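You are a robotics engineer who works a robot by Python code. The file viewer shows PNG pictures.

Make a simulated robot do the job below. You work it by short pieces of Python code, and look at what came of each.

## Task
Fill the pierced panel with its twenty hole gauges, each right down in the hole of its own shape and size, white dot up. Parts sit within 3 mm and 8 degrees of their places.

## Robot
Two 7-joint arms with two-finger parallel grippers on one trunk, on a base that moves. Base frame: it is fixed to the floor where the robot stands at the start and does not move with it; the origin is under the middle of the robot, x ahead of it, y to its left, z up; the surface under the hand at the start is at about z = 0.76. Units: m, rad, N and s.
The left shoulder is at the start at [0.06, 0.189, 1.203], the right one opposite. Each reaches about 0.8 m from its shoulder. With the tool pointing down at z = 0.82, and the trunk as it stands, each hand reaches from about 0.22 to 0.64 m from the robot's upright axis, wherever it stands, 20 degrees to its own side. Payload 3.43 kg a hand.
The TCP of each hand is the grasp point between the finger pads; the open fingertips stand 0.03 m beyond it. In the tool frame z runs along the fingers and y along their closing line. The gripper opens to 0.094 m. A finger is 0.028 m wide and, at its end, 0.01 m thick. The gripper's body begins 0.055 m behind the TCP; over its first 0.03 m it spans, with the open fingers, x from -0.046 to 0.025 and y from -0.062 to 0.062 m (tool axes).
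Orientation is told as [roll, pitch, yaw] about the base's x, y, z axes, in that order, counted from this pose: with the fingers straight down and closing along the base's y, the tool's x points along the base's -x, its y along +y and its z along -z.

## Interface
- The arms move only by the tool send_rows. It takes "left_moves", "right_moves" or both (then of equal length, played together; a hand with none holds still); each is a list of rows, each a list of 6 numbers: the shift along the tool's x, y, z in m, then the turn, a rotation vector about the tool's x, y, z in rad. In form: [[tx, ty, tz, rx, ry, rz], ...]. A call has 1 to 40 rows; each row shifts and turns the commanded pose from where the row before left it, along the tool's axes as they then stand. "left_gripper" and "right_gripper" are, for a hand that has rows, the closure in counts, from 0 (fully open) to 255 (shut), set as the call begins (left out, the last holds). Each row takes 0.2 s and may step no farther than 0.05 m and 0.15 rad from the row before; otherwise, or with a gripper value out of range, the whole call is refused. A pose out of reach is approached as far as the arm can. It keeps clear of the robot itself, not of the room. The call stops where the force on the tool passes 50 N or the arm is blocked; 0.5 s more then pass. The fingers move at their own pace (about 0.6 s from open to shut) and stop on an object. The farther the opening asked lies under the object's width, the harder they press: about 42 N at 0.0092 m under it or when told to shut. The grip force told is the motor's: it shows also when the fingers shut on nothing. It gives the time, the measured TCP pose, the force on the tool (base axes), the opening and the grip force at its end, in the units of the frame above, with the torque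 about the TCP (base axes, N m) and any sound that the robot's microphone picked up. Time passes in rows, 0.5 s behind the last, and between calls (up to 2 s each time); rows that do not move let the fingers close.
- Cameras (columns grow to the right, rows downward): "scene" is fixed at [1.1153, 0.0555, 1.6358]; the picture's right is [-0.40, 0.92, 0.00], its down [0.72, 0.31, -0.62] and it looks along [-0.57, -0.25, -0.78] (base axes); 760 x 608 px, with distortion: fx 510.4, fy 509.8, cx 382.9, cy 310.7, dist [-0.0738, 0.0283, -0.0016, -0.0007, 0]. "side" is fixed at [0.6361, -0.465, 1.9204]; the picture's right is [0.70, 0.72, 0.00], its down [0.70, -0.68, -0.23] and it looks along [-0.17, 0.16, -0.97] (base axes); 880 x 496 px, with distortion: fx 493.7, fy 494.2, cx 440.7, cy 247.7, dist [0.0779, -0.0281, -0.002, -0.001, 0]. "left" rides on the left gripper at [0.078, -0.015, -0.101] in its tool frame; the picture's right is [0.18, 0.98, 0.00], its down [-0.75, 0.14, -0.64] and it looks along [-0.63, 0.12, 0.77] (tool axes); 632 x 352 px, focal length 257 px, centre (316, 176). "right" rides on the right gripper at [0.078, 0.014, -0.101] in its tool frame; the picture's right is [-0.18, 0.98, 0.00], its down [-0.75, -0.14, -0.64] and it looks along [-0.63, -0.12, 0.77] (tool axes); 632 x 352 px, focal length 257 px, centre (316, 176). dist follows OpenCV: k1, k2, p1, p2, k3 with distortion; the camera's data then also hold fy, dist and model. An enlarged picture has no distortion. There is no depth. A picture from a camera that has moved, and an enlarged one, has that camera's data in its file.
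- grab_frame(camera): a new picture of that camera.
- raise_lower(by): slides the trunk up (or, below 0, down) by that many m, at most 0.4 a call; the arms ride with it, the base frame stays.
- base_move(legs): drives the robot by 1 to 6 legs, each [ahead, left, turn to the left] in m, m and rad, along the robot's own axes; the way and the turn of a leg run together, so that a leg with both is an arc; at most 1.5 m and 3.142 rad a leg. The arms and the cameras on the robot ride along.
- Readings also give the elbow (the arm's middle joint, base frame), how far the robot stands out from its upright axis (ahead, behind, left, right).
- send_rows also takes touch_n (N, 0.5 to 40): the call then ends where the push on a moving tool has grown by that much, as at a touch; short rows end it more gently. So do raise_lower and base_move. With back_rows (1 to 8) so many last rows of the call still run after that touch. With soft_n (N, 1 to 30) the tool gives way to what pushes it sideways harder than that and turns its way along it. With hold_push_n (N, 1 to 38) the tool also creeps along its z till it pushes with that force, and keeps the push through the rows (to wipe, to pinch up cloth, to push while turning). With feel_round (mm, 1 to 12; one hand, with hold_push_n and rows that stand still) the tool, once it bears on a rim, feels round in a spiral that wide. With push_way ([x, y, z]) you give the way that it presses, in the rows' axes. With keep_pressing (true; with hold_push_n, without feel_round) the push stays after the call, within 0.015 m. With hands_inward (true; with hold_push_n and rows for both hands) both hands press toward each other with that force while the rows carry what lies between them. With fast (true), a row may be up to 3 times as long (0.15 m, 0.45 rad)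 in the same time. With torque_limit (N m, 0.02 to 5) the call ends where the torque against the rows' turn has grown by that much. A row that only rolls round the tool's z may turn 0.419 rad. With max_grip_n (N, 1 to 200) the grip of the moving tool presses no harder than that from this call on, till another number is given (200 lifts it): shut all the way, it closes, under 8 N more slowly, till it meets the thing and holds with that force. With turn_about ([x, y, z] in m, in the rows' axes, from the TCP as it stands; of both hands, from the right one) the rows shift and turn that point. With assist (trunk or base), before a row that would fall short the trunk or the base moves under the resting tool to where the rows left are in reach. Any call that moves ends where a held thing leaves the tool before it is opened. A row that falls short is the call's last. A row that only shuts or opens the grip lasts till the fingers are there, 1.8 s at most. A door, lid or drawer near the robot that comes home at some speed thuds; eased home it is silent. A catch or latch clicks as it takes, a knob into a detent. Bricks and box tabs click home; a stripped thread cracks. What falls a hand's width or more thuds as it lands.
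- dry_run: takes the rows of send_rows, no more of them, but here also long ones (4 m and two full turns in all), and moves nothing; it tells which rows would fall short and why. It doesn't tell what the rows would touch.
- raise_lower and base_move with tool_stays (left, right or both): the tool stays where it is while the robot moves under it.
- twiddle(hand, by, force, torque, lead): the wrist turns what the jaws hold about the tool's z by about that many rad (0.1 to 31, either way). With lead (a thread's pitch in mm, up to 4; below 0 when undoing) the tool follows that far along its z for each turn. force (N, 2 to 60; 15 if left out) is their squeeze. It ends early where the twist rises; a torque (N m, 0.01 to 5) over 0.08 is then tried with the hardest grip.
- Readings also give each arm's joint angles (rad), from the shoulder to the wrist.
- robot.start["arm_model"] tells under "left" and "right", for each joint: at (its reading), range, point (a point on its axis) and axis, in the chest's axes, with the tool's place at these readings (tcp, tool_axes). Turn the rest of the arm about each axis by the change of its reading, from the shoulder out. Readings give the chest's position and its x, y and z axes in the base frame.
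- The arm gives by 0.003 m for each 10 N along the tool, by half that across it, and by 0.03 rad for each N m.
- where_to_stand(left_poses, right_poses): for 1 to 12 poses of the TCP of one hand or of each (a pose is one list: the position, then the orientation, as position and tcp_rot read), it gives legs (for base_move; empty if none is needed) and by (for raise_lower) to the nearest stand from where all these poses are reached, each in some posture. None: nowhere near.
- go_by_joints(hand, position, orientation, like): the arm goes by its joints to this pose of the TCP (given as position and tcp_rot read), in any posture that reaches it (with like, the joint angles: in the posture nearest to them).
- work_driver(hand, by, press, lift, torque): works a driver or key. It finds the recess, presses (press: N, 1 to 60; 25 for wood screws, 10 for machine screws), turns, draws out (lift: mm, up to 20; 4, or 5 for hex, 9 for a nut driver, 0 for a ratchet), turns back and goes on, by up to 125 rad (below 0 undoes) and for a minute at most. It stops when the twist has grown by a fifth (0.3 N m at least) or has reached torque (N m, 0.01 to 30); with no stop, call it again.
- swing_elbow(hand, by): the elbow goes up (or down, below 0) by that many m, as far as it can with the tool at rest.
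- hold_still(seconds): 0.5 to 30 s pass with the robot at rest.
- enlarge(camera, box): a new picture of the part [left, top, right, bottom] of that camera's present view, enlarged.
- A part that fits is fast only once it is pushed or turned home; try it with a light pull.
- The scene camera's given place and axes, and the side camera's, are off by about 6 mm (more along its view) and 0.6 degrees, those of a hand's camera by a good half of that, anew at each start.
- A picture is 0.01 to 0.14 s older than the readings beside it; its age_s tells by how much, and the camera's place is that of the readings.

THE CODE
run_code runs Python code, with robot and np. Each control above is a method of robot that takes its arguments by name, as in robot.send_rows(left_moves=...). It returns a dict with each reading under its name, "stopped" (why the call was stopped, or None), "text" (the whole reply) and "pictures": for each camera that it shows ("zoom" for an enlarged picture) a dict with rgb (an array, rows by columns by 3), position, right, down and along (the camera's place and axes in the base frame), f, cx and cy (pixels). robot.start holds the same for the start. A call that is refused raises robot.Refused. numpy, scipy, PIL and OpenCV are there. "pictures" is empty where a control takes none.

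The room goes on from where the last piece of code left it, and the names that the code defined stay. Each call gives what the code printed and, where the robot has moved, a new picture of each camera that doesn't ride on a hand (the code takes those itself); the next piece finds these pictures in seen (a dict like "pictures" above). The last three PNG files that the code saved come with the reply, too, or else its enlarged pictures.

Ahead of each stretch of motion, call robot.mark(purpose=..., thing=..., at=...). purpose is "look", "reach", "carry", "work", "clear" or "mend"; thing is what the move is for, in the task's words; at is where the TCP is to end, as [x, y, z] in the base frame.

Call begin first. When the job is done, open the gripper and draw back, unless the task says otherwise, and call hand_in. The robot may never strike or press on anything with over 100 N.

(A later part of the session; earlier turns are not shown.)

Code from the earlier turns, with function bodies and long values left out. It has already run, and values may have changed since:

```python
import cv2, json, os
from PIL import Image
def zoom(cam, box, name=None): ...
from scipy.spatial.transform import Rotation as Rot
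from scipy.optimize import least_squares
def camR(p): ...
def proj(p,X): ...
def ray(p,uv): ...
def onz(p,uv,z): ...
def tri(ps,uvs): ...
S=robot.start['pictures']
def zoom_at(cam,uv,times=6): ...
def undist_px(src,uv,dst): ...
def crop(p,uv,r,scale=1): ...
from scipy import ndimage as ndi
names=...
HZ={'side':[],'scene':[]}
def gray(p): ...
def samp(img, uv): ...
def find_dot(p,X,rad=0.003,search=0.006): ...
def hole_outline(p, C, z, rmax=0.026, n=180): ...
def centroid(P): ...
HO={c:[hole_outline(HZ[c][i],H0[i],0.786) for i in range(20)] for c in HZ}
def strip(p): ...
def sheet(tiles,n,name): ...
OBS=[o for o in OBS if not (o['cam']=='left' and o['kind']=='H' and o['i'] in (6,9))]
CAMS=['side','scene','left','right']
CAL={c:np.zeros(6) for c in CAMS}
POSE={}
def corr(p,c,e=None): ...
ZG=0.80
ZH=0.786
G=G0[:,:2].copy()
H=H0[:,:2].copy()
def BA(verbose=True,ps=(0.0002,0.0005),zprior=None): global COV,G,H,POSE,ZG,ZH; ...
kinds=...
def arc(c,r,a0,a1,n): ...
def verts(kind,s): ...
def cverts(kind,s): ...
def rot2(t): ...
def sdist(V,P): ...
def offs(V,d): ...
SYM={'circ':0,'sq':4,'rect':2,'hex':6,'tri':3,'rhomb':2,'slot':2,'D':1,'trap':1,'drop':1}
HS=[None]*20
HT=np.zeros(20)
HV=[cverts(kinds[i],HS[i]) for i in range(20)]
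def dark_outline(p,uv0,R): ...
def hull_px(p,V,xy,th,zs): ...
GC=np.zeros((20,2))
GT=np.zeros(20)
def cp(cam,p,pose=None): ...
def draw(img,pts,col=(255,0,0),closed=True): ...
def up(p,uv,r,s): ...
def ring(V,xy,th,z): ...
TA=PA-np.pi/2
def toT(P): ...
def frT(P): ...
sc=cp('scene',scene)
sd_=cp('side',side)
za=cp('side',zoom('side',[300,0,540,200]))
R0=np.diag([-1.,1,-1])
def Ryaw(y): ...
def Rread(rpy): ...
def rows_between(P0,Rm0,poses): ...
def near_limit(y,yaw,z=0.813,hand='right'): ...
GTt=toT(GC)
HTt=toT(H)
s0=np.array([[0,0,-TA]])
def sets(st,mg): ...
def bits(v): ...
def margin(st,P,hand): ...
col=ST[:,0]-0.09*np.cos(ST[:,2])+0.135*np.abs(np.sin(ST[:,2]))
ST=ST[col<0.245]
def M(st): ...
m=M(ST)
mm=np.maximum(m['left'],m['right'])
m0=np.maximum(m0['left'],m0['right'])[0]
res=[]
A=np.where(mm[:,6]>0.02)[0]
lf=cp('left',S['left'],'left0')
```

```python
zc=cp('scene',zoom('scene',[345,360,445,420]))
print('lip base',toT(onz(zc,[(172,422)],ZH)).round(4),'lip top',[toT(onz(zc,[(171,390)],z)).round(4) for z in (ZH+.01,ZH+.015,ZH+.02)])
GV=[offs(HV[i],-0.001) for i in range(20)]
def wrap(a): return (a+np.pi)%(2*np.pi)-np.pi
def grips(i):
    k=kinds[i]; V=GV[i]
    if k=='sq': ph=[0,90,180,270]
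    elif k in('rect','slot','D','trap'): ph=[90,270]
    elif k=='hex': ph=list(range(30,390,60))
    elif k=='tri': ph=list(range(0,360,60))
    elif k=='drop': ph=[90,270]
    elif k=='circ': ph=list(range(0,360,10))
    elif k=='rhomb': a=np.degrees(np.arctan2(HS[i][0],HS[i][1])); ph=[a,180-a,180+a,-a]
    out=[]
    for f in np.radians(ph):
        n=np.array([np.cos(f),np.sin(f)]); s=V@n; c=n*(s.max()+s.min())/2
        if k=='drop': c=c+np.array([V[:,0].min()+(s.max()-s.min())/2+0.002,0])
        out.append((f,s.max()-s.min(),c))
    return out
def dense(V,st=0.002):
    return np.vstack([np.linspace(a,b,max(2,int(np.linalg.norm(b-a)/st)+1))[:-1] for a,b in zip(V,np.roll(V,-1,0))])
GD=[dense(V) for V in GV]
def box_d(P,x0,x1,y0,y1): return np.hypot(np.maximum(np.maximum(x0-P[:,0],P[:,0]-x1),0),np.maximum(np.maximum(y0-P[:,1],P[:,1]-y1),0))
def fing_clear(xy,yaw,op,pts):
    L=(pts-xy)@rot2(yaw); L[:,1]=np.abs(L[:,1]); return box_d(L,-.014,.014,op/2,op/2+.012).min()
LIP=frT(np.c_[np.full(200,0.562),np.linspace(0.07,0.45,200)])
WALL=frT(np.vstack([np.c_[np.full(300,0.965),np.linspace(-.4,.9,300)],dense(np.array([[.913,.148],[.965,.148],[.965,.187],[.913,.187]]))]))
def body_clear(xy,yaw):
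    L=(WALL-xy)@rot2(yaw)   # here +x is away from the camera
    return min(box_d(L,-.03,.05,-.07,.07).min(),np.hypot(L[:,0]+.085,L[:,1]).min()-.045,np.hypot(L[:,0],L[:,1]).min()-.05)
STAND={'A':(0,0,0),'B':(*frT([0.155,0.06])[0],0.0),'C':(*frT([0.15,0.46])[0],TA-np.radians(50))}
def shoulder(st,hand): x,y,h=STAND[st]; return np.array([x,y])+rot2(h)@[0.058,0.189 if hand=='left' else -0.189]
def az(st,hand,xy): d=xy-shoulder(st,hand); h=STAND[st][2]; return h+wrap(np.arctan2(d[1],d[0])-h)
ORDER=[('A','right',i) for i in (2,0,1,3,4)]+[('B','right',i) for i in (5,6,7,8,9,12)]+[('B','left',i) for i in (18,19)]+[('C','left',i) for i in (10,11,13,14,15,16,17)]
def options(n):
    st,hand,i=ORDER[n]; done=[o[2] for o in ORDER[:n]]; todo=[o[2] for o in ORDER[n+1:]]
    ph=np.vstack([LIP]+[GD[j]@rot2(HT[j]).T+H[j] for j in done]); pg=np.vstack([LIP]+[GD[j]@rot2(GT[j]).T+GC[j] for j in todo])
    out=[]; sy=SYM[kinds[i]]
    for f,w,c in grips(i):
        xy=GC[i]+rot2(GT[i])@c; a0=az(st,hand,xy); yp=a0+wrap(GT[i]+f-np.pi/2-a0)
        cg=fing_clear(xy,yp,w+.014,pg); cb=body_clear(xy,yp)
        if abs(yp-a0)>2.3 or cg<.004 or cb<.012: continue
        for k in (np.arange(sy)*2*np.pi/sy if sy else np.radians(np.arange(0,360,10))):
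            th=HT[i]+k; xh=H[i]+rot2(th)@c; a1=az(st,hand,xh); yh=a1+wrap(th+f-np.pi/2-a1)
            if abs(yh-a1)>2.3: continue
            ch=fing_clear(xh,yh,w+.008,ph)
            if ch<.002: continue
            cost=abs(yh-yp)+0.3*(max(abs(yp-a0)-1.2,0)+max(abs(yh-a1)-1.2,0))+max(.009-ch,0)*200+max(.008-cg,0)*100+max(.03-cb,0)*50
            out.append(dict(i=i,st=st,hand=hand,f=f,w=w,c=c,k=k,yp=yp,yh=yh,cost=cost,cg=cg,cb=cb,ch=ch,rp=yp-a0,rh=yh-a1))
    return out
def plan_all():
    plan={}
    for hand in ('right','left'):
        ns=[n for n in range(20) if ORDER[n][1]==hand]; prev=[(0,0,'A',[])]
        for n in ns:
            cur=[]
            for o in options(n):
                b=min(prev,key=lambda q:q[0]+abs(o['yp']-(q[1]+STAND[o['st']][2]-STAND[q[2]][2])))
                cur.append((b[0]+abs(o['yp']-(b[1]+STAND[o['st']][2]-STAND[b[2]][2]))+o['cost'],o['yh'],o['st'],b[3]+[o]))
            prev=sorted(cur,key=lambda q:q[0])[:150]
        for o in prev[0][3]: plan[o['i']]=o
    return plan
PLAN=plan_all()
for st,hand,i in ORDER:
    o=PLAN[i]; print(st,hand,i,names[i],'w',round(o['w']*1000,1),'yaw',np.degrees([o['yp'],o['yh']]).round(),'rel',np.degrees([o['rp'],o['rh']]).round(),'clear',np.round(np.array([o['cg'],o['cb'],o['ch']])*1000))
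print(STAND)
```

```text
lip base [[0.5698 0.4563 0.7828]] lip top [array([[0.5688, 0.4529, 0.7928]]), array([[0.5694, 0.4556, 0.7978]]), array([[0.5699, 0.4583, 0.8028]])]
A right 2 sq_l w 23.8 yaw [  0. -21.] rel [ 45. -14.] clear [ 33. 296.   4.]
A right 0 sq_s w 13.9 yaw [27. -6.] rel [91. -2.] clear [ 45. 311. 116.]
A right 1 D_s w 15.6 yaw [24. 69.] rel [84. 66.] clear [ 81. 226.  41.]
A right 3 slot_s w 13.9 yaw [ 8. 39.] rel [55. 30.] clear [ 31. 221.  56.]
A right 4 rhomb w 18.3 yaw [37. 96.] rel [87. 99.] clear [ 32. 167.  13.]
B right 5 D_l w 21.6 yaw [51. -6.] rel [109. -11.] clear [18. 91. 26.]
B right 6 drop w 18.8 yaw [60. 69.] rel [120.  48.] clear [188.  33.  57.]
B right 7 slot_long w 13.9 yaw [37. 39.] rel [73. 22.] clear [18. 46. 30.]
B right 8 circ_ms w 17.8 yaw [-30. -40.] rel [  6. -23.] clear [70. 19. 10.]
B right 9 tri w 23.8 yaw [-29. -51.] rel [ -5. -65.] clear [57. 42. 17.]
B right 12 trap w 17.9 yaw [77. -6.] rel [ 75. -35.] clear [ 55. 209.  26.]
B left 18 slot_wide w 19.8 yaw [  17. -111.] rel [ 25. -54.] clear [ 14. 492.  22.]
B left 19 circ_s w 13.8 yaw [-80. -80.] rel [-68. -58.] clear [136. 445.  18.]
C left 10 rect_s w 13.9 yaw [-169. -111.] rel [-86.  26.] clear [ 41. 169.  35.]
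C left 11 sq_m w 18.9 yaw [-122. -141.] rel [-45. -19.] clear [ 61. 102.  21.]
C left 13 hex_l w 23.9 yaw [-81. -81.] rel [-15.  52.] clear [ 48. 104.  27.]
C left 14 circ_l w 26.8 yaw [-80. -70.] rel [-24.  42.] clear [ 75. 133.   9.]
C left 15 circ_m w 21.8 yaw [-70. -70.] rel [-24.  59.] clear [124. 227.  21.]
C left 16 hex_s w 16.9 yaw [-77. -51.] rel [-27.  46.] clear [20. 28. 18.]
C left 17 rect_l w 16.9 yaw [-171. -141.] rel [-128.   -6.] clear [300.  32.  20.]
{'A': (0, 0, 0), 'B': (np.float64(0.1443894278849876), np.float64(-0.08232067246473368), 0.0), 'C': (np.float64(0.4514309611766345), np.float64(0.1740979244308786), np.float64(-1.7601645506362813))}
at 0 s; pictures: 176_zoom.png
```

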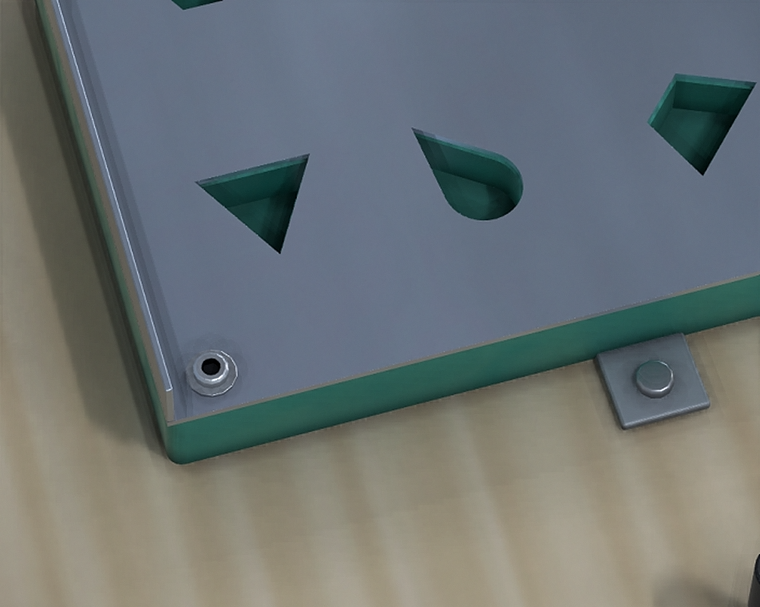

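```python
LIP=frT(np.c_[np.full(200,0.567),np.linspace(0.07,0.455,200)])
LAST=robot.start; PAIRS={'left':[],'right':[]}; LOG=[]
def yaw_of(Rm): A=Rm@R0.T; return np.arctan2(A[1,0]-A[0,1],A[0,0]+A[1,1])
def note_pair(hand,r,p):
    Rm=Rread(r[hand+'_tcp_rot']); P=np.array(r[hand+'_position'])
    PAIRS[hand].append(dict(t=Rm.T@(p['position']-P),R=camR(p)@Rm,P=P,Rm=Rm,cam=strip(p)))
for h in PAIRS: note_pair(h,robot.start,S[h])
def counts(w): return int(np.clip(round(255*(1-w/0.094)),0,255))
def ss(t): t=np.clip(t,0,1); return t*t*(3-2*t)
def brief(r,hand):
    print(hand,'t',r['clock'],'pos',r[hand+'_position'],'rot',r[hand+'_tcp_rot'],'F',r[hand+'_contact_force'],'M',r[hand+'_moment'],'grip',r[hand+'_grip_width'],r[hand+'_grip_force'],'stopped:',r['stopped'])
def arcpath(P0,R_0,P1,y1,zc=None,y0=None,lap_up=0.5,lap_dn=0.5,vmax=0.046):
    # lift, travel and descent overlap into one curve; the hand turns on the way
    P0=np.array(P0,float); P1=np.array(P1,float); ya=yaw_of(R_0)
    if y0 is not None: ya=y0+wrap(ya-y0)
    else: y1=ya+wrap(y1-ya)
    tilt=Rot.from_matrix(Ryaw(ya).T@R_0).as_rotvec()
    zc=max(P0[2],P1[2]) if zc is None else zc
    D=np.linalg.norm(P1[:2]-P0[:2]); nz=lambda d: 0 if abs(d)<1e-4 else max(2.0,1.5*abs(d)/0.03,np.sqrt(abs(d)/0.003))
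    Tu,Td=nz(zc-P0[2]),nz(zc-P1[2]); Th=max(1.5*D/vmax,1.5*abs(y1-ya)/0.14,np.sqrt(D/0.002),2)
    t1=Tu*(1-lap_up); t2=max(t1+Th-Td*lap_dn,Tu); T=max(t2+Td,t1+Th); N=int(np.ceil(T))
    while True:
        out=[]
        for t in np.arange(1,N+1)*T/N:
            s=ss((t-t1)/Th); z=P0[2]+(zc-P0[2])*(ss(t/Tu) if Tu else 1)+(P1[2]-zc)*(ss((t-t2)/Td) if Td else 1)
            out.append((np.r_[P0[:2]+(P1[:2]-P0[:2])*s,z],Ryaw(ya+(y1-ya)*s)@Rot.from_rotvec(tilt*(1-s)).as_matrix()))
        rw=np.array(rows_between(P0,R_0,out))
        if np.linalg.norm(rw[:,:3],axis=1).max()<0.0495 and np.linalg.norm(rw[:,3:],axis=1).max()<0.148: return out
        N+=1
def send(hand,rows,grip=None,check=True,quiet=False,**kw):
    global LAST
    if check:
        t=robot.dry_run(**{hand+'_moves':rows})['text']
        if 'every row is in reach' not in t: raise RuntimeError(t)
    a={hand+'_moves':rows}
    if grip is not None: a[hand+'_gripper']=grip
    r=robot.send_rows(**a,**kw); LAST=r; LOG.append({k:v for k,v in r.items() if k!='pictures'})
    p=robot.grab_frame(camera=hand)['pictures'][hand]; CUR[hand]=p; note_pair(hand,r,p)
    if not quiet: brief(r,hand)
    return r
CUR={h:S[h] for h in PAIRS}
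o=PLAN[2]; tgt=np.r_[GC[2]+rot2(GT[2])@o['c'],ZG+0.03+0.018]
P=np.array(LAST['right_position']); Rm=Rread(LAST['right_tcp_rot'])
ps=arcpath(P,Rm,tgt,o['yp'],lap_dn=1.0); print(len(ps),tgt)
robot.mark(purpose='reach',thing='large square hole gauge',at=[float(v) for v in tgt])
r=send('right',rows_between(P,Rm,ps),counts(o['w']+0.018)); print(r['text'])
print([q['t'].round(4) for q in PAIRS['right']])
Image.fromarray(CUR['right']['rgb']).resize((1264,704)).save('r.png')
```

```text
10 [ 0.34206487 -0.47309182  0.84888065]
right t 3.0 pos [0.343, -0.4721, 0.8495] rot [0.002, 0.003, 0.001] F [0.4, -0.6, 0.1] M [0.0, 0.02, 0.01] grip 0.0421 0.0 stopped: None
clock: 3.0
left_position: [0.4921, 0.1941, 0.9563]
left_tcp_rot: [0.003, 0.003, -0.001]
left_contact_force: [0.4, 0.0, 0.8]
left_moment: [-0.01, 0.01, -0.03]
left_grip_width: 0.0936
left_grip_force: 0.1
left_joint angles: [0.016, 0.698, 0.356, 1.531, -0.002, 0.559, -0.014]
left_elbow: [0.3172, 0.1934, 1.3727]
right_position: [0.343, -0.4721, 0.8495]
right_tcp_rot: [0.002, 0.003, 0.001]
right_contact_force: [0.4, -0.6, 0.1]
right_moment: [0.0, 0.02, 0.01]
right_grip_width: 0.0421
right_grip_force: 0.0
right_joint angles: [0.785, 0.852, 0.527, 1.449, 0.0, 0.314, -0.785]
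right_elbow: [0.2611, -0.3869, 1.3069]
right joints allow a turn about the tool's z of: [3.665, -2.094]
trunk travel left (down, up): [-0.775, 0.215]
robot x, y, heading: [-0.0001, 0.0018, 0.002]
stands out: [0.538, 0.23, 0.256, 0.525]
chest position: [0.0031, -0.0017, 1.2026]
chest axes: [[1.0, 0.0, -0.0019], [0.0, 1.0, 0.0009], [0.0019, -0.0009, 1.0]]
[array([ 0.0785,  0.0171, -0.1019]), array([ 0.0796,  0.0151, -0.1031])]
at 3 s; pictures: scene, side, r.png
```

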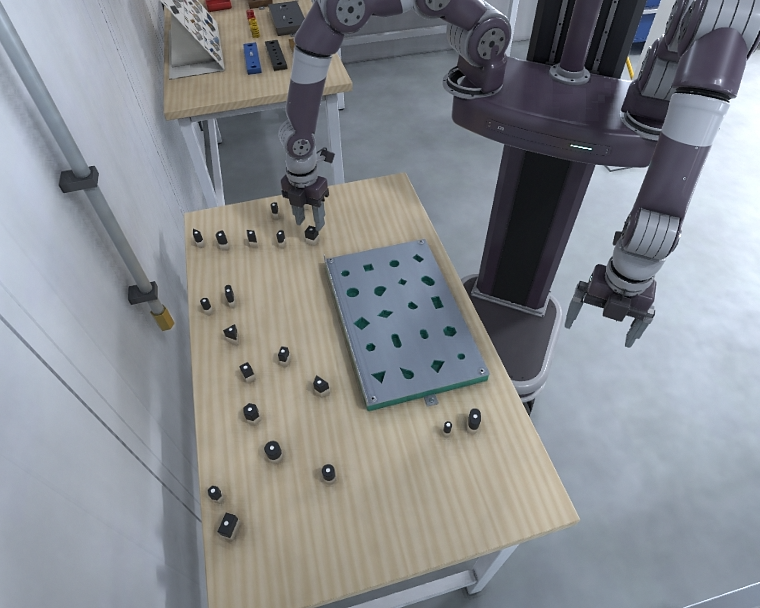

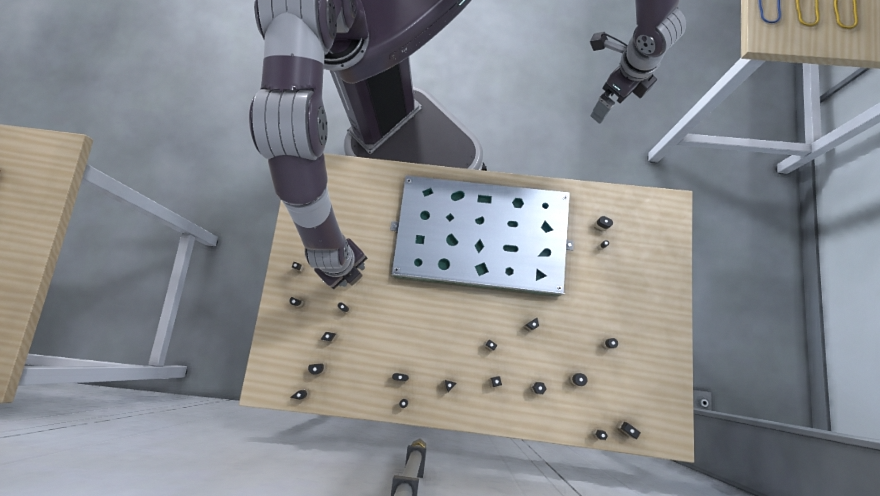

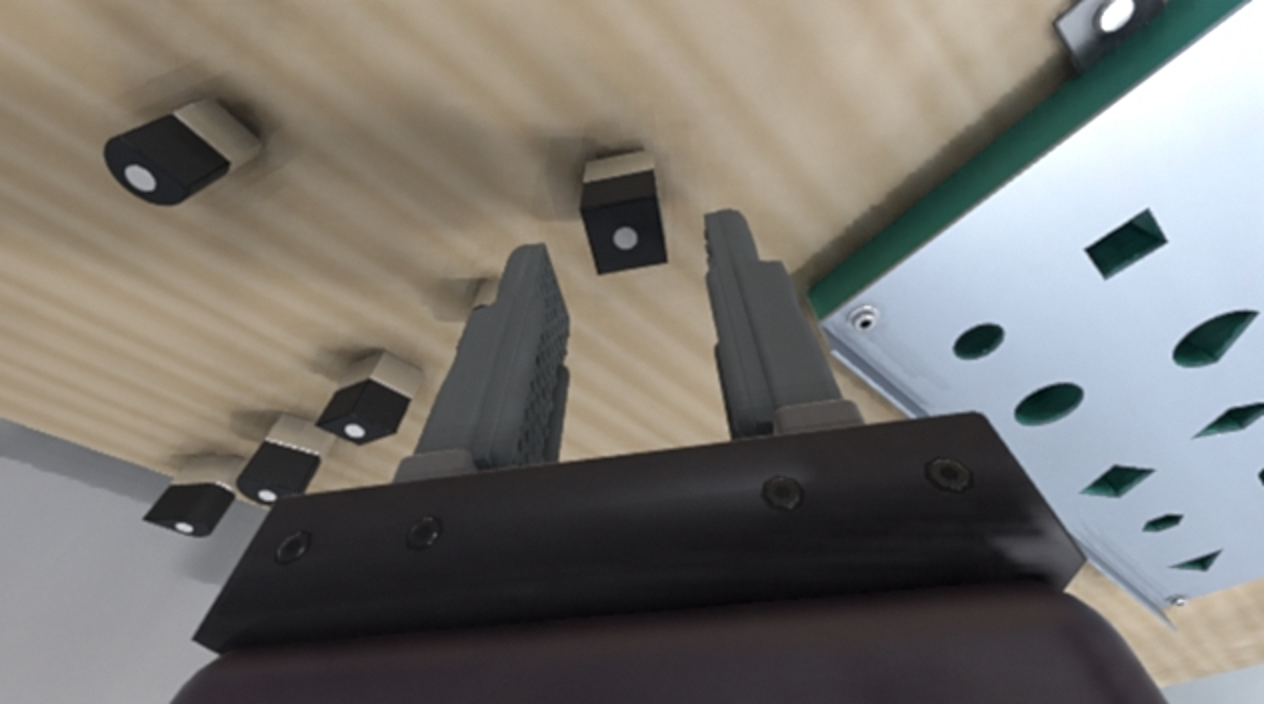

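```python
MOVED=set(); FILLED=set(); NP=[1]
def inview(p,X,m=12):
    c=(X-p['position'])@camR(p).T
    if c[2]<0.02: return None
    uv=proj(p,X)[0]
    return uv if m<uv[0]<632-m and m<uv[1]<352-m else None
def zoom_for(hand,pts,pad=25):
    uv=proj(cp(hand,CUR[hand]),pts); lo,hi=uv.min(0),uv.max(0); sz=hi-lo+pad
    return zoom_at(hand,(lo+hi)/2,min(6,632/sz[0],352/sz[1]))
def hidden_by_hand(hand,X,gw,margin=0.003):
    # does the sight line pass the hand's body or fingers?
    p=CUR[hand]; q=PAIRS[hand][-1]; L=(np.atleast_2d(X)-q['P'])@q['Rm']; c=q['t']; out=np.zeros(len(L),bool)
    for z in np.arange(-0.08,0.0331,0.004):
        t=(z-c[2])/(L[:,2]-c[2]); A=c+(L-c)*t[:,None]
        if z<-0.05: out|=(A[:,0]<0.025+margin)&(np.abs(A[:,1])<0.065+margin)&(t>0)
        else: out|=(np.abs(A[:,0])<0.015+margin)&(np.abs(A[:,1])>gw/2-margin)&(np.abs(A[:,1])<gw/2+(0.011 if z>0.01 else 0.02)+margin)
    return out
def observe(hand,held=None,show=None,maxd=0.33):
    pid=f'{hand}{NP[0]}'; NP[0]+=1; p0=cp(hand,CUR[hand]); gw=LAST[hand+'_grip_width']; new=[]; tiles=[]
    for i in range(20):
        if i in MOVED: continue
        X=np.r_[G[i],ZG]
        if inview(p0,X) is None or np.linalg.norm(X-p0['position'])>maxd or hidden_by_hand(hand,X,gw,0.002).any(): continue
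        p=zoom_for(hand,X); q=cp(hand,p); d=X-q['position']; dist=np.linalg.norm(d); ca=d@q['along']/dist
        k=np.sqrt(abs(d[2])/dist/ca**3)
        r=find_dot(q,X,rad=0.0035*k,search=0.005)
        if r is None: continue
        ratio=r[1]/(np.pi*(0.0035*k*q['f']/dist)**2)
        if not 0.88<ratio<1.15: continue
        new.append(dict(cam=hand,pose=pid,p=strip(p),kind='G',i=i,uv=r[0],sig=0.4))
        if show: t=crop(p,r[0]-.5,100).copy(); cv2.circle(t,(100,100),2,(255,0,0),-1); tiles.append(t)
    for i in range(20):
        if i in FILLED or i==held: continue
        X=np.r_[H[i],ZH]; rg=ring(HV[i],H[i],HT[i],ZH)
        if any(inview(p0,x,4) is None for x in rg[::max(1,len(rg)//12)]) or np.linalg.norm(X-p0['position'])>maxd or hidden_by_hand(hand,rg,gw,0.0).mean()>0.1: continue
        p=zoom_for(hand,rg); q=cp(hand,p)
        try: o=hole_outline(q,X,ZH,rmax=np.linalg.norm(HV[i],axis=1).max()+0.007,n=120)
        except Exception: continue
        if len(o)<90: continue
        P=(onz(q,o,ZH)[:,:2]-H[i])*1000; V=HV[i]@rot2(HT[i]).T*1000
        s=least_squares(lambda x:sdist(V,P-x[:2])-x[2],[0,0,0],loss='cauchy',f_scale=0.1)
        inl=(np.abs(s.fun)<0.2).sum()/120
        if inl<0.8 or abs(s.x[2])>0.3: continue
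        uv=proj(q,np.r_[H[i]+s.x[:2]/1000,ZH])[0]; new.append(dict(cam=hand,pose=pid,p=strip(p),kind='H',i=i,uv=uv,sig=0.5))
        if show:
            t=crop(p,uv-.5,200,0.5).copy()
            for a in o: cv2.circle(t,tuple(np.round((a-uv+200)*.5).astype(int)),1,(255,0,0),-1)
            tiles.append(t)
    if show and tiles: sheet(tiles,7,show)
    OBS.extend(new); PAIRS[hand][-1]['pid']=pid
    print(pid,[o['kind']+str(o['i']) for o in new]); return pid
pid=observe('right',show='t.png'); BA(ps=(0.001,0.002)); print({k:(v*1000).round(2) for k,v in POSE.items()})
BA(ps=(0.00005,0.0001)); print({k:(v*1000).round(2) for k,v in POSE.items()})
zf=zoom('right',[240,60,400,190],'z1.png')
```

```text
right1 ['G1', 'G2', 'G4', 'H8', 'H11']
side [ 1.42 -2.02  0.36  0.96  5.37 -5.42] sd [1.96 2.02 3.73 0.54 0.81 2.31] rms px 0.06
scene [ 3.42 -0.85 -7.19 -1.16  4.58 -8.51] sd [2.28 2.34 3.66 0.28 1.49 1.86] rms px 0.11
left [-1.57 -0.67 -3.43 -1.37  0.34  1.5 ] sd [2.05 1.93 2.56 2.7  3.16 3.3 ] rms px 0.09
right [-0.09  0.17  5.92  2.65  1.21 -4.96] sd [1.96 1.91 2.4  1.46 1.94 2.16] rms px 0.07
ZG 0.8015 ZH 0.7834 sd [2.52 2.55] H sd [1.84 1.7 ]
{'left0': array([-0.24, -0.11, -0.26, -0.34,  0.09,  0.37]), 'right0': array([-0.79,  0.28, -0.1 , -0.61,  0.98, -0.25]), 'right1': array([ 0.78, -0.25,  0.51,  1.29, -0.67, -0.88])}
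side [ -0.26  -4.24   1.21   1.36   4.01 -13.62] sd [1.93 1.93 2.13 0.54 0.79 2.1 ] rms px 0.1
scene [ -1.55  -2.13  -6.02  -1.37  -0.43 -15.17] sd [2.19 2.05 1.98 0.28 1.34 1.71] rms px 0.13
left [-2.75  0.68 -1.78  0.14  6.35 -2.42] sd [1.82 1.85 2.39 2.41 3.26 3.26] rms px 0.08
right [  2.47  -1.04   3.48   2.98   7.91 -11.56] sd [1.81 1.81 2.19 0.37 1.43 1.64] rms px 0.2
ZG 0.8033 ZH 0.7851 sd [2.14 2.14] H sd [1.76 1.74]
{'left0': array([-0.,  0., -0.,  0.,  0., -0.]), 'right0': array([-0.64,  0.  , -0.03, -0.  ,  0.18,  0.07]), 'right1': array([ 0.84, -0.01,  0.03,  0.  , -0.18, -0.07])}
at 3 s; pictures: t.png, z1.png
```

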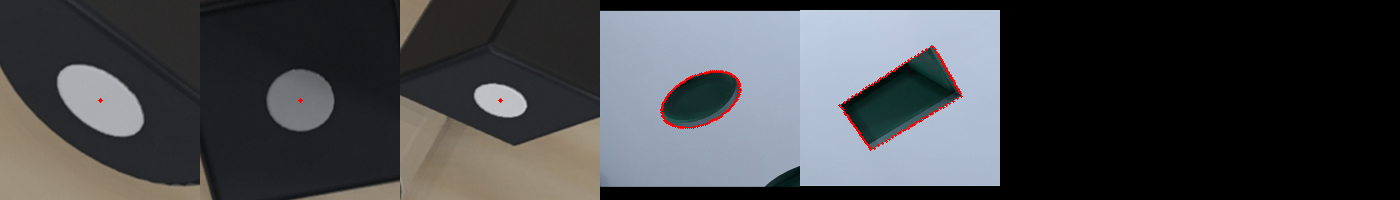

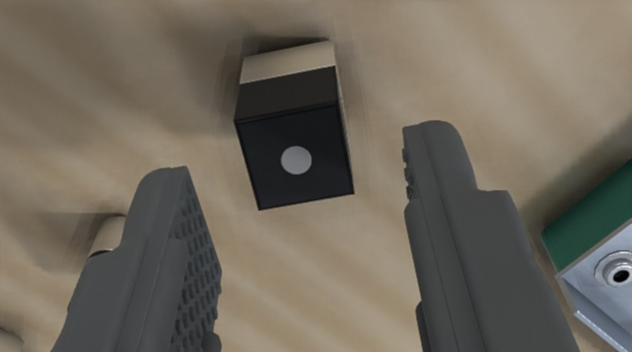

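```python
PS=(0.0008,0.0015); BA(ps=PS)
TN={'right':np.array([0.078,0.014,-0.101]),'left':np.array([0.078,-0.015,-0.101])}
def mount(hand,cal=True):
    Rn=Rot.from_matrix([q['R'] for q in PAIRS[hand]]).mean().as_matrix(); ts=np.array([q['t'] for q in PAIRS[hand]])
    t=TN[hand]+np.clip((ts.sum(0)-len(ts)*TN[hand])/(len(ts)+10),-0.0005,0.0005)
    m=dict(position=t,right=Rn[0],down=Rn[1],along=Rn[2])
    return corr(m,CAL[hand]) if cal else m
def intool(hand,p,cal=True): q=dict(p); q.update(mount(hand,cal)); return q
for cal in (False,True):
    q=intool('right',zf,cal); print(q['position'].round(4),onz(q,[(188,166),(404,127),(221,270)],0.03).round(4))
    q=intool('right',S['right'],cal); print(onz(q,[(228,129),(402,99)],0.03).round(4))
z1=zoom('right',[235,110,295,180],'z1.png'); z2=zoom('right',[330,95,400,165],'z2.png')
z3=zoom('scene',[270,180,350,255],'z3.png')
```

```text
side [ 1.46 -2.09  0.55  0.97  5.37 -5.46] sd [1.94 2.01 3.57 0.53 0.8  2.27] rms px 0.06
scene [ 3.43 -0.87 -7.01 -1.17  4.56 -8.55] sd [2.25 2.31 3.48 0.28 1.47 1.83] rms px 0.11
left [-1.7  -0.68 -3.54 -1.48  0.35  1.56] sd [2.02 1.9  2.53 2.58 3.1  3.25] rms px 0.09
right [ 0.01  0.19  5.99  2.73  1.33 -5.22] sd [1.92 1.88 2.38 1.18 1.78 2.01] rms px 0.07
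ZG 0.8015 ZH 0.7834 sd [2.47 2.5 ] H sd [1.82 1.68]
[ 0.0782  0.0143 -0.1013] [[ 0.0144 -0.0224  0.03  ]
 [ 0.0148  0.0227  0.03  ]
 [-0.0128 -0.0227  0.03  ]]
[[ 0.0145 -0.0492  0.03  ]
 [ 0.0144  0.049   0.03  ]]
[ 0.0742  0.0136 -0.0968] [[ 0.0124 -0.022   0.03  ]
 [ 0.0125  0.0216  0.03  ]
 [-0.014  -0.0224  0.03  ]]
[[ 0.0126 -0.0479  0.03  ]
 [ 0.012   0.0471  0.03  ]]
at 3 s; pictures: z1.png, z2.png, z3.png
```

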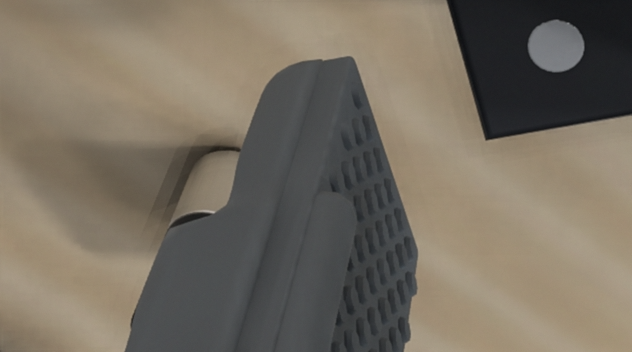

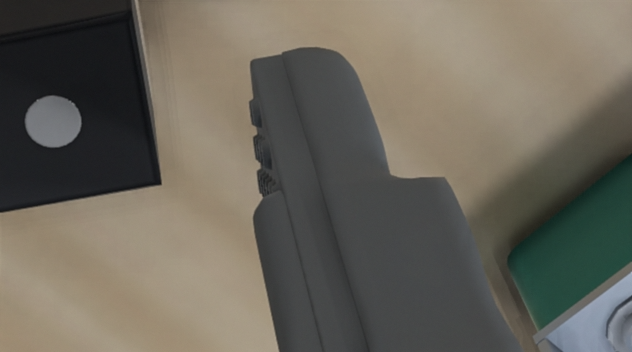

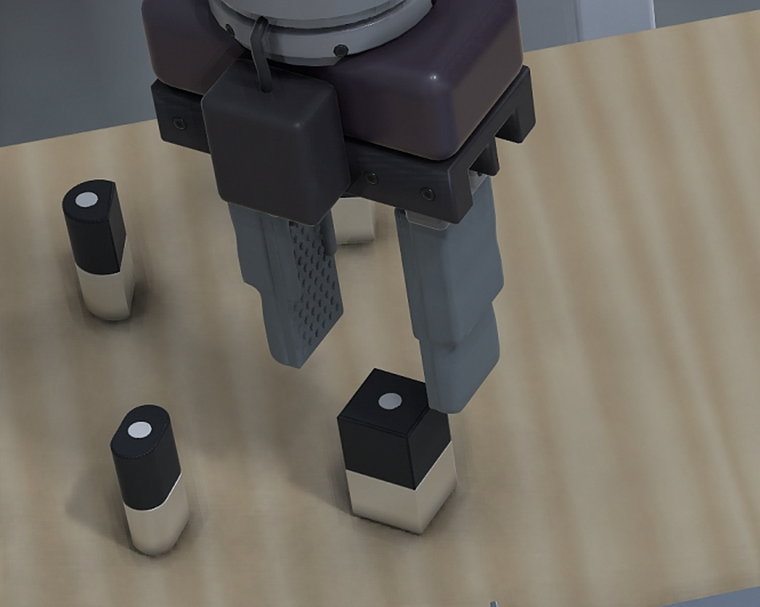

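```python
a=cp('right',z1,pid); b=cp('scene',z3); c2=cp('right',z2,pid)
Xn,e1=tri([a,b],[(353,57),(343,314)]); Xf,e2=tri([a,b],[(418,250),(300,369)])
print(Xn.round(4),e1,Xf.round(4),e2,np.linalg.norm(Xn-Xf))
Xr=onz(c2,[(251,59)],Xn[2])[0]; print(Xr.round(4))
tip=np.r_[(Xn[0]+Xf[0])/2,(Xn[1]+Xr[1])/2,(Xn[2]+Xf[2])/2]; print('tip centre',tip.round(4),'TCP reading',LAST['right_position'])
m=mount('right'); Rt=camR(a).T@camR(m); print('tool rpy',Rot.from_matrix(Rt@R0.T).as_euler('xyz').round(4))
print('camera in tool by fingers',(Rt.T@(a['position']-tip)+[0,0,0.03]).round(4),'by BA',m['position'].round(4))
```

```text
[ 0.3301 -0.4933  0.8194] [0.07644807593912403, 0.028425481597695097] [ 0.3568 -0.4932  0.8195] [0.06444454401558213, 0.027114113201229636] 0.026677969209888134
[ 0.3299 -0.4491  0.8194]
tip centre [ 0.3434 -0.4712  0.8195] TCP reading [0.343, -0.4721, 0.8495]
tool rpy [0.0015 0.0028 0.0006]
camera in tool by fingers [ 0.0759  0.0142 -0.0982] by BA [ 0.0742  0.0136 -0.0968]
at 3 s; pictures: none, as the robot has not moved
```

```python
TM={'right':np.array([0.0759,0.0142,-0.0982])}
def BA(verbose=True,ps=PS):
    global ZG,ZH,G,H,POSE,COV,GC
    poses=sorted({o['pose'] for o in OBS if o['pose'] is not None}); pi={k:j for j,k in enumerate(poses)}
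    n=len(OBS); R=np.array([camR(o['p']) for o in OBS]); T=np.array([o['p']['position'] for o in OBS])
    F=np.array([o['p']['f'] for o in OBS]); Cc=np.array([[o['p']['cx'],o['p']['cy']] for o in OBS]); UV=np.array([o['uv'] for o in OBS]); sg=np.array([o['sig'] for o in OBS])
    ci=np.array([CAMS.index(o['cam']) for o in OBS]); pj=np.array([pi.get(o['pose'],-1) for o in OBS]); li=np.array([o['i']+(20 if o['kind']=='H' else 0) for o in OBS])
    x0=np.r_[np.concatenate([CAL[c] for c in CAMS]),G.ravel(),H.ravel(),ZG,ZH,np.concatenate([POSE.get(k,np.zeros(6)) for k in poses])]
    pr=np.r_[np.tile([.004,.004,.007,.007,.007,.007],2),np.tile([.0025,.0025,.0035,.004,.004,.004],2)]; mu=np.zeros(24)
    for h in TM:
        j=6*CAMS.index(h); m=mount(h,False); mu[j:j+3]=camR(m)@(TM[h]-m['position']); pr[j:j+3]=0.0003
    def res(x):
        cal=x[:24].reshape(4,6); L=np.c_[x[24:104].reshape(40,2),np.r_[np.full(20,x[104]),np.full(20,x[105])]]
        e=np.vstack([x[106:].reshape(-1,6),np.zeros(6)]); d=cal[ci]+e[pj]
        c=np.einsum('nij,nj->ni',R,L[li]-T)-d[:,:3]; c=Rot.from_rotvec(d[:,3:]).apply(c)
        r=(c[:,:2]/c[:,2:]*F[:,None]+Cc-UV)/sg[:,None]
        return np.r_[r.ravel(),(x[:24]-mu)/pr,(e[:-1]/np.repeat(ps,3)).ravel()]
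    s=least_squares(res,x0,x_scale=1e-3,loss='soft_l1',f_scale=2.5,max_nfev=15); x=s.x
    for j,c in enumerate(CAMS): CAL[c]=x[6*j:6*j+6]
    Gn=x[24:64].reshape(20,2); GC=GC+Gn-G; Hn=x[64:104].reshape(20,2)
    a,b=H-H.mean(0),Hn-Hn.mean(0); dth=np.arctan2((a[:,0]*b[:,1]-a[:,1]*b[:,0]).sum(),(a*b).sum()); HT[:]+=dth; GT[:]+=dth
    G=Gn; H=Hn; ZG,ZH=x[104:106]
    POSE={k:x[106+6*j:112+6*j] for k,j in pi.items()}
    COV=np.linalg.inv(s.jac.T@s.jac); sd=np.sqrt(np.diag(COV)); r=res(x)[:2*n].reshape(n,2)*sg[:,None]
    for o,a in zip(OBS,r): o['res']=a
    if verbose:
        for j,c in enumerate(CAMS): print(c,(CAL[c]*1000).round(2),'sd',(sd[6*j:6*j+6]*1000).round(2),'rms px',np.sqrt((r[ci==j]**2).mean()).round(2))
        print('ZG',round(ZG,4),'ZH',round(ZH,4),'sd',(sd[104:106]*1000).round(2),'H sd',(sd[64:66]*1000).round(2),'dth',round(dth,5))
# bring gauge centres and angles into line with the map as last adjusted
def refit_static():
    for i in range(20):
        q=cp('side',HZ['side'][i]); P=onz(q,HO['side'][i],ZH)[:,:2]-H[i]
        if kinds[i]!='circ': DT[i]=least_squares(lambda x:sdist(HV[i],(P-x[:2]/1000)@rot2(HT[i]+x[2]))*1000,[0,0,0]).x[2]
DT=np.zeros(20); BA(); refit_static(); d=np.median(DT[[i for i in range(20) if kinds[i]!='circ']]); HT+=d; GT+=d; print('angle fix',d)
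DOFF=np.zeros((20,2)); DOFF[1]=[0,-0.00089]; DOFF[5]=[0,-0.00121]; DOFF[6]=[-0.00086,0]; DOFF[12]=[0,0.00092]
GC=np.array([G[i]-rot2(GT[i])@DOFF[i] for i in range(20)])
def tool_pose(hand,q=None):
    q=q or PAIRS[hand][-1]; c=cp(hand,q['cam'],q.get('pid')); m=mount(hand); Rt=camR(c).T@camR(m)
    P=c['position']-Rt@m['position']
    if q.get('pid') not in POSE: P=(P+q['P'])/2; Rt=Rot.from_matrix([Rt,q['Rm']]).mean().as_matrix()
    return P,Rt
def rpy(Rm): return Rot.from_matrix(Rm@R0.T).as_euler('xyz')
DEPTH=0.019
def grasp_pose(i):
    o=PLAN[i]; y=o['yp']+wrap(GT[i]+o['f']-np.pi/2-o['yp']); return np.r_[GC[i]+rot2(GT[i])@o['c'],ZG+0.03-DEPTH],y
P,Rm=tool_pose('right'); tgt,y=grasp_pose(2); print(P.round(4),rpy(Rm).round(4),tgt.round(4),y)
ps=arcpath(P,Rm,tgt,y,lap_dn=1.0)
robot.mark(purpose='reach',thing='large square hole gauge',at=[float(v) for v in tgt])
r=send('right',rows_between(P,Rm,ps)); pid=observe('right'); BA(False); P,Rm=tool_pose('right'); print(len(ps),'err',((P-grasp_pose(2)[0])*1000).round(2),rpy(Rm).round(4))
z=zoom('right',[240,70,400,190],'z1.png')
```

```text
side [ 0.63 -3.63 -0.54  0.95  5.23 -6.2 ] sd [1.23 1.   2.76 0.53 0.77 2.09] rms px 0.06
scene [ 3.79 -2.51 -7.48 -1.18  4.09 -9.13] sd [2.11 1.35 3.17 0.28 1.35 1.69] rms px 0.11
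left [-1.2  -0.82 -4.85 -1.22  0.93  1.47] sd [1.81 1.62 2.05 2.54 3.06 3.11] rms px 0.08
right [ 0.27 -0.21  3.86  2.73  1.78 -5.78] sd [0.3  0.3  0.3  1.18 1.69 1.9 ] rms px 0.07
ZG 0.8029 ZH 0.7847 sd [0.99 1.03] H sd [0.86 0.88] dth -0.00075
angle fix -0.00010403390331271472
[ 0.3419 -0.4707  0.8509] [0.0015 0.0028 0.0005] [ 0.3406 -0.4726  0.8139] 0.005357471283612192
right t 4.1 pos [0.3397, -0.4728, 0.8138] rot [0.002, -0.006, 0.009] F [-0.7, 0.6, 0.2] M [0.01, 0.02, 0.0] grip 0.0421 0.1 stopped: None
right2 ['G1', 'G2']
4 err [-0.96 -0.16  1.64] [ 0.0019 -0.0059  0.0098]
at 4 s; pictures: scene, side, z1.png
```

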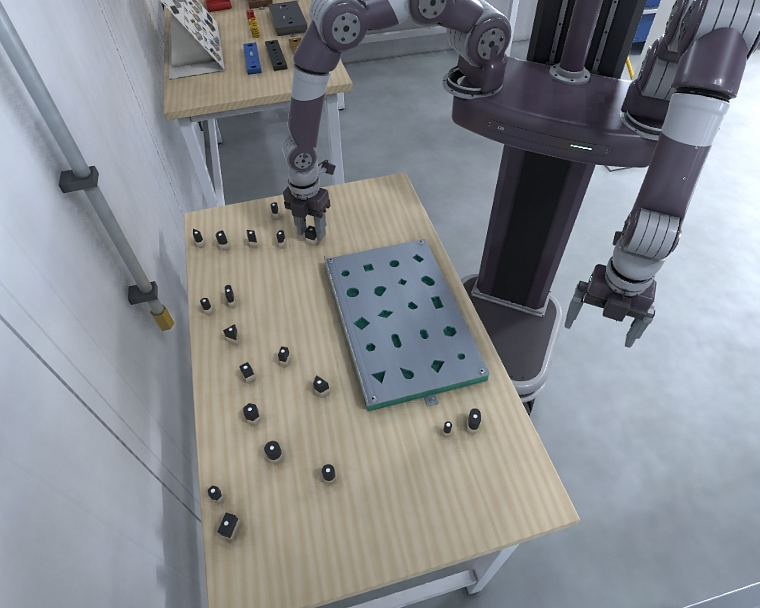

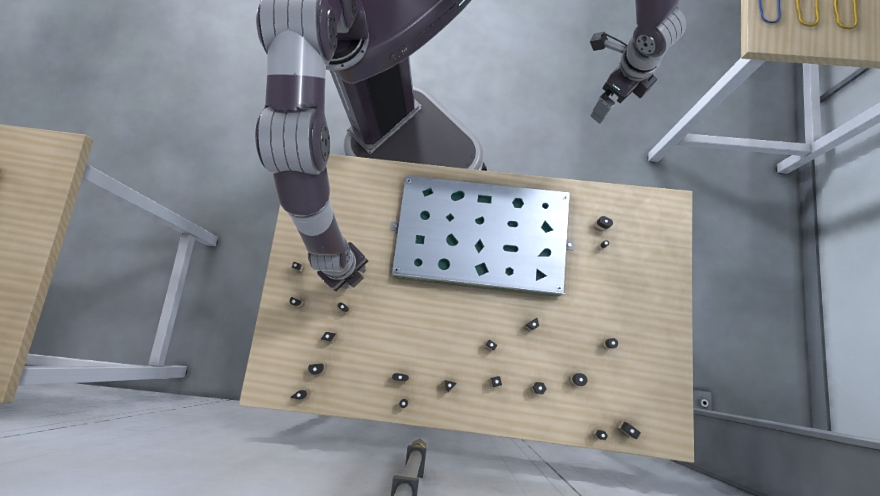

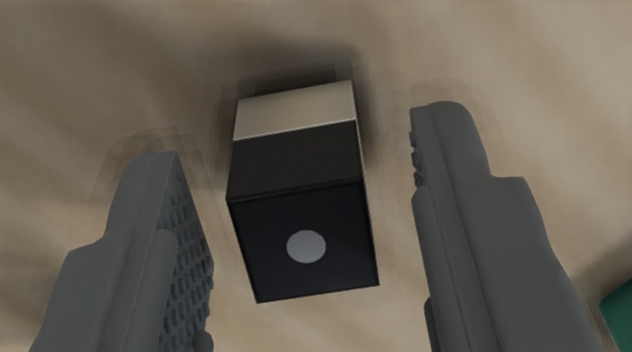

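```python
r=send('right',[[0]*6],255,check=False,max_grip_n=30); MOVED.add(2); pid=observe('right'); BA(False)
def edge_pts(V,st=0.0007,skip=0.001):
    P=[];N=[]
    for a,b in zip(V,np.roll(V,-1,0)):
        L=np.linalg.norm(b-a); t=(b-a)/L; n=np.array([t[1],-t[0]])
        for s in ([L/2] if L<0.003 else np.arange(skip,L-skip,st)): P.append(a+t*s); N.append(n)
    return np.array(P),np.array(N)
def find_edges(p,g,X,Tn,Out,w,pol,minc=12):
    # X points, Tn tangents, Out a 3D direction to the side that is brighter (pol=+1) or either (pol=0)
    u=proj(p,X); t=proj(p,X+Tn*1e-4)-u; t/=np.linalg.norm(t,axis=1)[:,None]; n=np.c_[t[:,1],-t[:,0]]
    n*=np.sign(((proj(p,X+Out*1e-4)-u)*n).sum(1))[:,None]; s=np.arange(-w-3,w+3.01,0.25)
    v=sum(samp(g,u[:,None]+s[None,:,None]*n[:,None]+k*t[:,None]) for k in (-2,-1,0,1,2))/5
    d=ndi.gaussian_filter1d(np.log(v+8),4,axis=1,order=1); dl=ndi.gaussian_filter1d(v,4,axis=1,order=1)
    if pol==0: d=np.abs(d); dl=np.abs(dl)
    k=12+np.argmax(d[:,12:-12],1); ii=np.arange(len(u)); k=np.array([a-6+np.argmax(dl[j,a-6:a+7]) for j,a in enumerate(k)])
    a,b,c=dl[ii,k-1],dl[ii,k],dl[ii,k+1]; off=s[k]+0.25*np.clip(0.5*(a-c)/(a-2*b+c-1e-9),-1,1)
    ok=(b*12>minc)&(u[:,0]>5)&(u[:,0]<g.shape[1]-5)&(u[:,1]>5)&(u[:,1]<g.shape[0]-5)
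    return u+off[:,None]*n,n,ok
def fit_held(hand,i,t0,Rg0,sd,show=None,gw=None):
    # gauge frame: origin at the top face's centre, z up; pose in the tool frame
    V=GV[i]; E,N=edge_pts(V); Tn=np.c_[-N[:,1],N[:,0],np.zeros(len(N))]; N3=np.c_[N,np.zeros(len(N))]
    m=mount(hand); base=dict(CUR[hand]); base.update(m)
    box=np.vstack([np.c_[V,np.full(len(V),z)] for z in (0,-.04)])@Rg0.T+t0; uv=proj(base,box); lo,hi=uv.min(0),uv.max(0); sz=hi-lo+10
    p=intool(hand,zoom_at(hand,(lo+hi)/2,min(6,632/sz[0],352/sz[1]))); g=gray(p); gw=gw or PLAN[i]['w']
    def T(x): return t0+x[:3]/1000, Rot.from_rotvec(x[3:6]/1000).as_matrix()@Rg0
    dc=np.r_[DOFF[i],0]; X=t0+Rg0@dc; d=X-p['position']; dist=np.linalg.norm(d); k=np.sqrt(abs(d[2])/dist/(d@p['along']/dist)**3)
    x=np.zeros(7); dot=find_dot(p,X,rad=0.0035*k,search=0.003)
    if dot is not None: x[:2]=(onz(p,dot[0],X[2])[0]-X)[:2]*1000
    a=np.arange(40)*2*np.pi/40; Dn=np.c_[np.cos(a),np.sin(a),0*a]; Dt=np.c_[-np.sin(a),np.cos(a),0*a]
    def visible(Xt):
        c=p['position']; ok=np.ones(len(Xt),bool)
        for z in np.arange(-0.05,0.0311,0.001):
            tt=(z-c[2])/(Xt[:,2]-c[2]); A=c+(Xt-c)*tt[:,None]; ok&=~((tt<=1)&(np.abs(A[:,0])<0.0145)&(np.abs(A[:,1])>gw/2-0.0012))
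        return ok
    for w in (14,6,3,3):
        t,Rg=T(x); cg=Rg.T@(p['position']-t); v=cg[:2]-E; face=(v*N).sum(1)/np.linalg.norm(v,axis=1); sets=[]
        for L,Tt,Out,mk,isdot in ((np.c_[E,np.full(len(E),-.022)],Tn,np.tile([0,0,-1.],(len(E),1)),face>0.25,0),(np.c_[E-N*0.0007,np.zeros(len(E))],Tn,N3,face<-0.5,0),(dc+Dn*0.0035,Dt,-Dn,np.ones(40,bool),1)):
            Xt=L@Rg.T+t; mk=mk&visible(Xt)
            if not mk.any(): continue
            u,n,ok=find_edges(p,g,Xt[mk],Tt[mk]@Rg.T,Out[mk]@Rg.T,w,1); sets.append((L[mk][ok],u[ok],n[ok],isdot,L[mk][ok,2].mean() if ok.any() else 0))
        def f(x):
            t,Rg=T(x); r=[]
            for L,u,n,isdot,zz in sets:
                if len(L): r.append((((proj(p,L@Rg.T+t)-u)*n).sum(1)+x[6]*isdot)/(1.0 if isdot or zz<-.01 else 4.0))
            return np.r_[np.concatenate(r),x[:6]/np.array(sd),x[6]/2]
        s=least_squares(f,x,loss='soft_l1',f_scale=0.7); x=s.x
    t,Rg=T(x); rr=s.fun[:-7]
    if show:
        q=up(p,np.array([316,176.]),176,2.5)
        for z,dd in ((0,.0007),(-.022,0),(-.04,0)): draw(q['rgb'],proj(q,np.c_[offs(V,-dd),np.full(len(V),z)]@Rg.T+t),(255,0,0))
        for L,u,n,_,_ in sets:
            for b in u: cv2.circle(q['rgb'],tuple(np.round((b-[140,0])*2.5-.5).astype(int)),2,(0,255,0),-1)
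        Image.fromarray(q['rgb']).save(show)
    print('held',i,'shift',x.round(2),'n',[len(a[0]) for a in sets],'med',np.median(np.abs(rr)).round(2),'t',(t*1000).round(2))
    return t,Rg
def Rz(a): return Rot.from_rotvec([0,0,a]).as_matrix()
HELD={}
def measure_grip(hand,i,show=None):
    P,Rm=tool_pose(hand); o=PLAN[i]; th=GT[i]
    if kinds[i] not in ('circ','drop'): th=GT[i]+wrap(yaw_of(Rm)+np.pi/2-o['f']-GT[i])
    t0=Rm.T@(np.r_[GC[i],ZG]-P); Rg=Rm.T@Rz(th)
    HELD[hand]=fit_held(hand,i,t0,Rg,[2,2,0.4,3,3,60],show)
measure_grip('right',2,'t.png')
```

```text
right t 5.6 pos [0.34, -0.4727, 0.8137] rot [-0.005, -0.002, 0.009] F [-0.6, -0.1, -0.2] M [0.01, 0.05, 0.03] grip 0.0233 24.8 stopped: None
right3 ['G1']
held 2 shift [ 0.43  0.08  0.05  0.15 -1.46  0.47 -0.31] n [31, 27, 40] med 0.11 t [-1.02 -0.03 11.46]
at 6 s; pictures: scene, side, t.png
```

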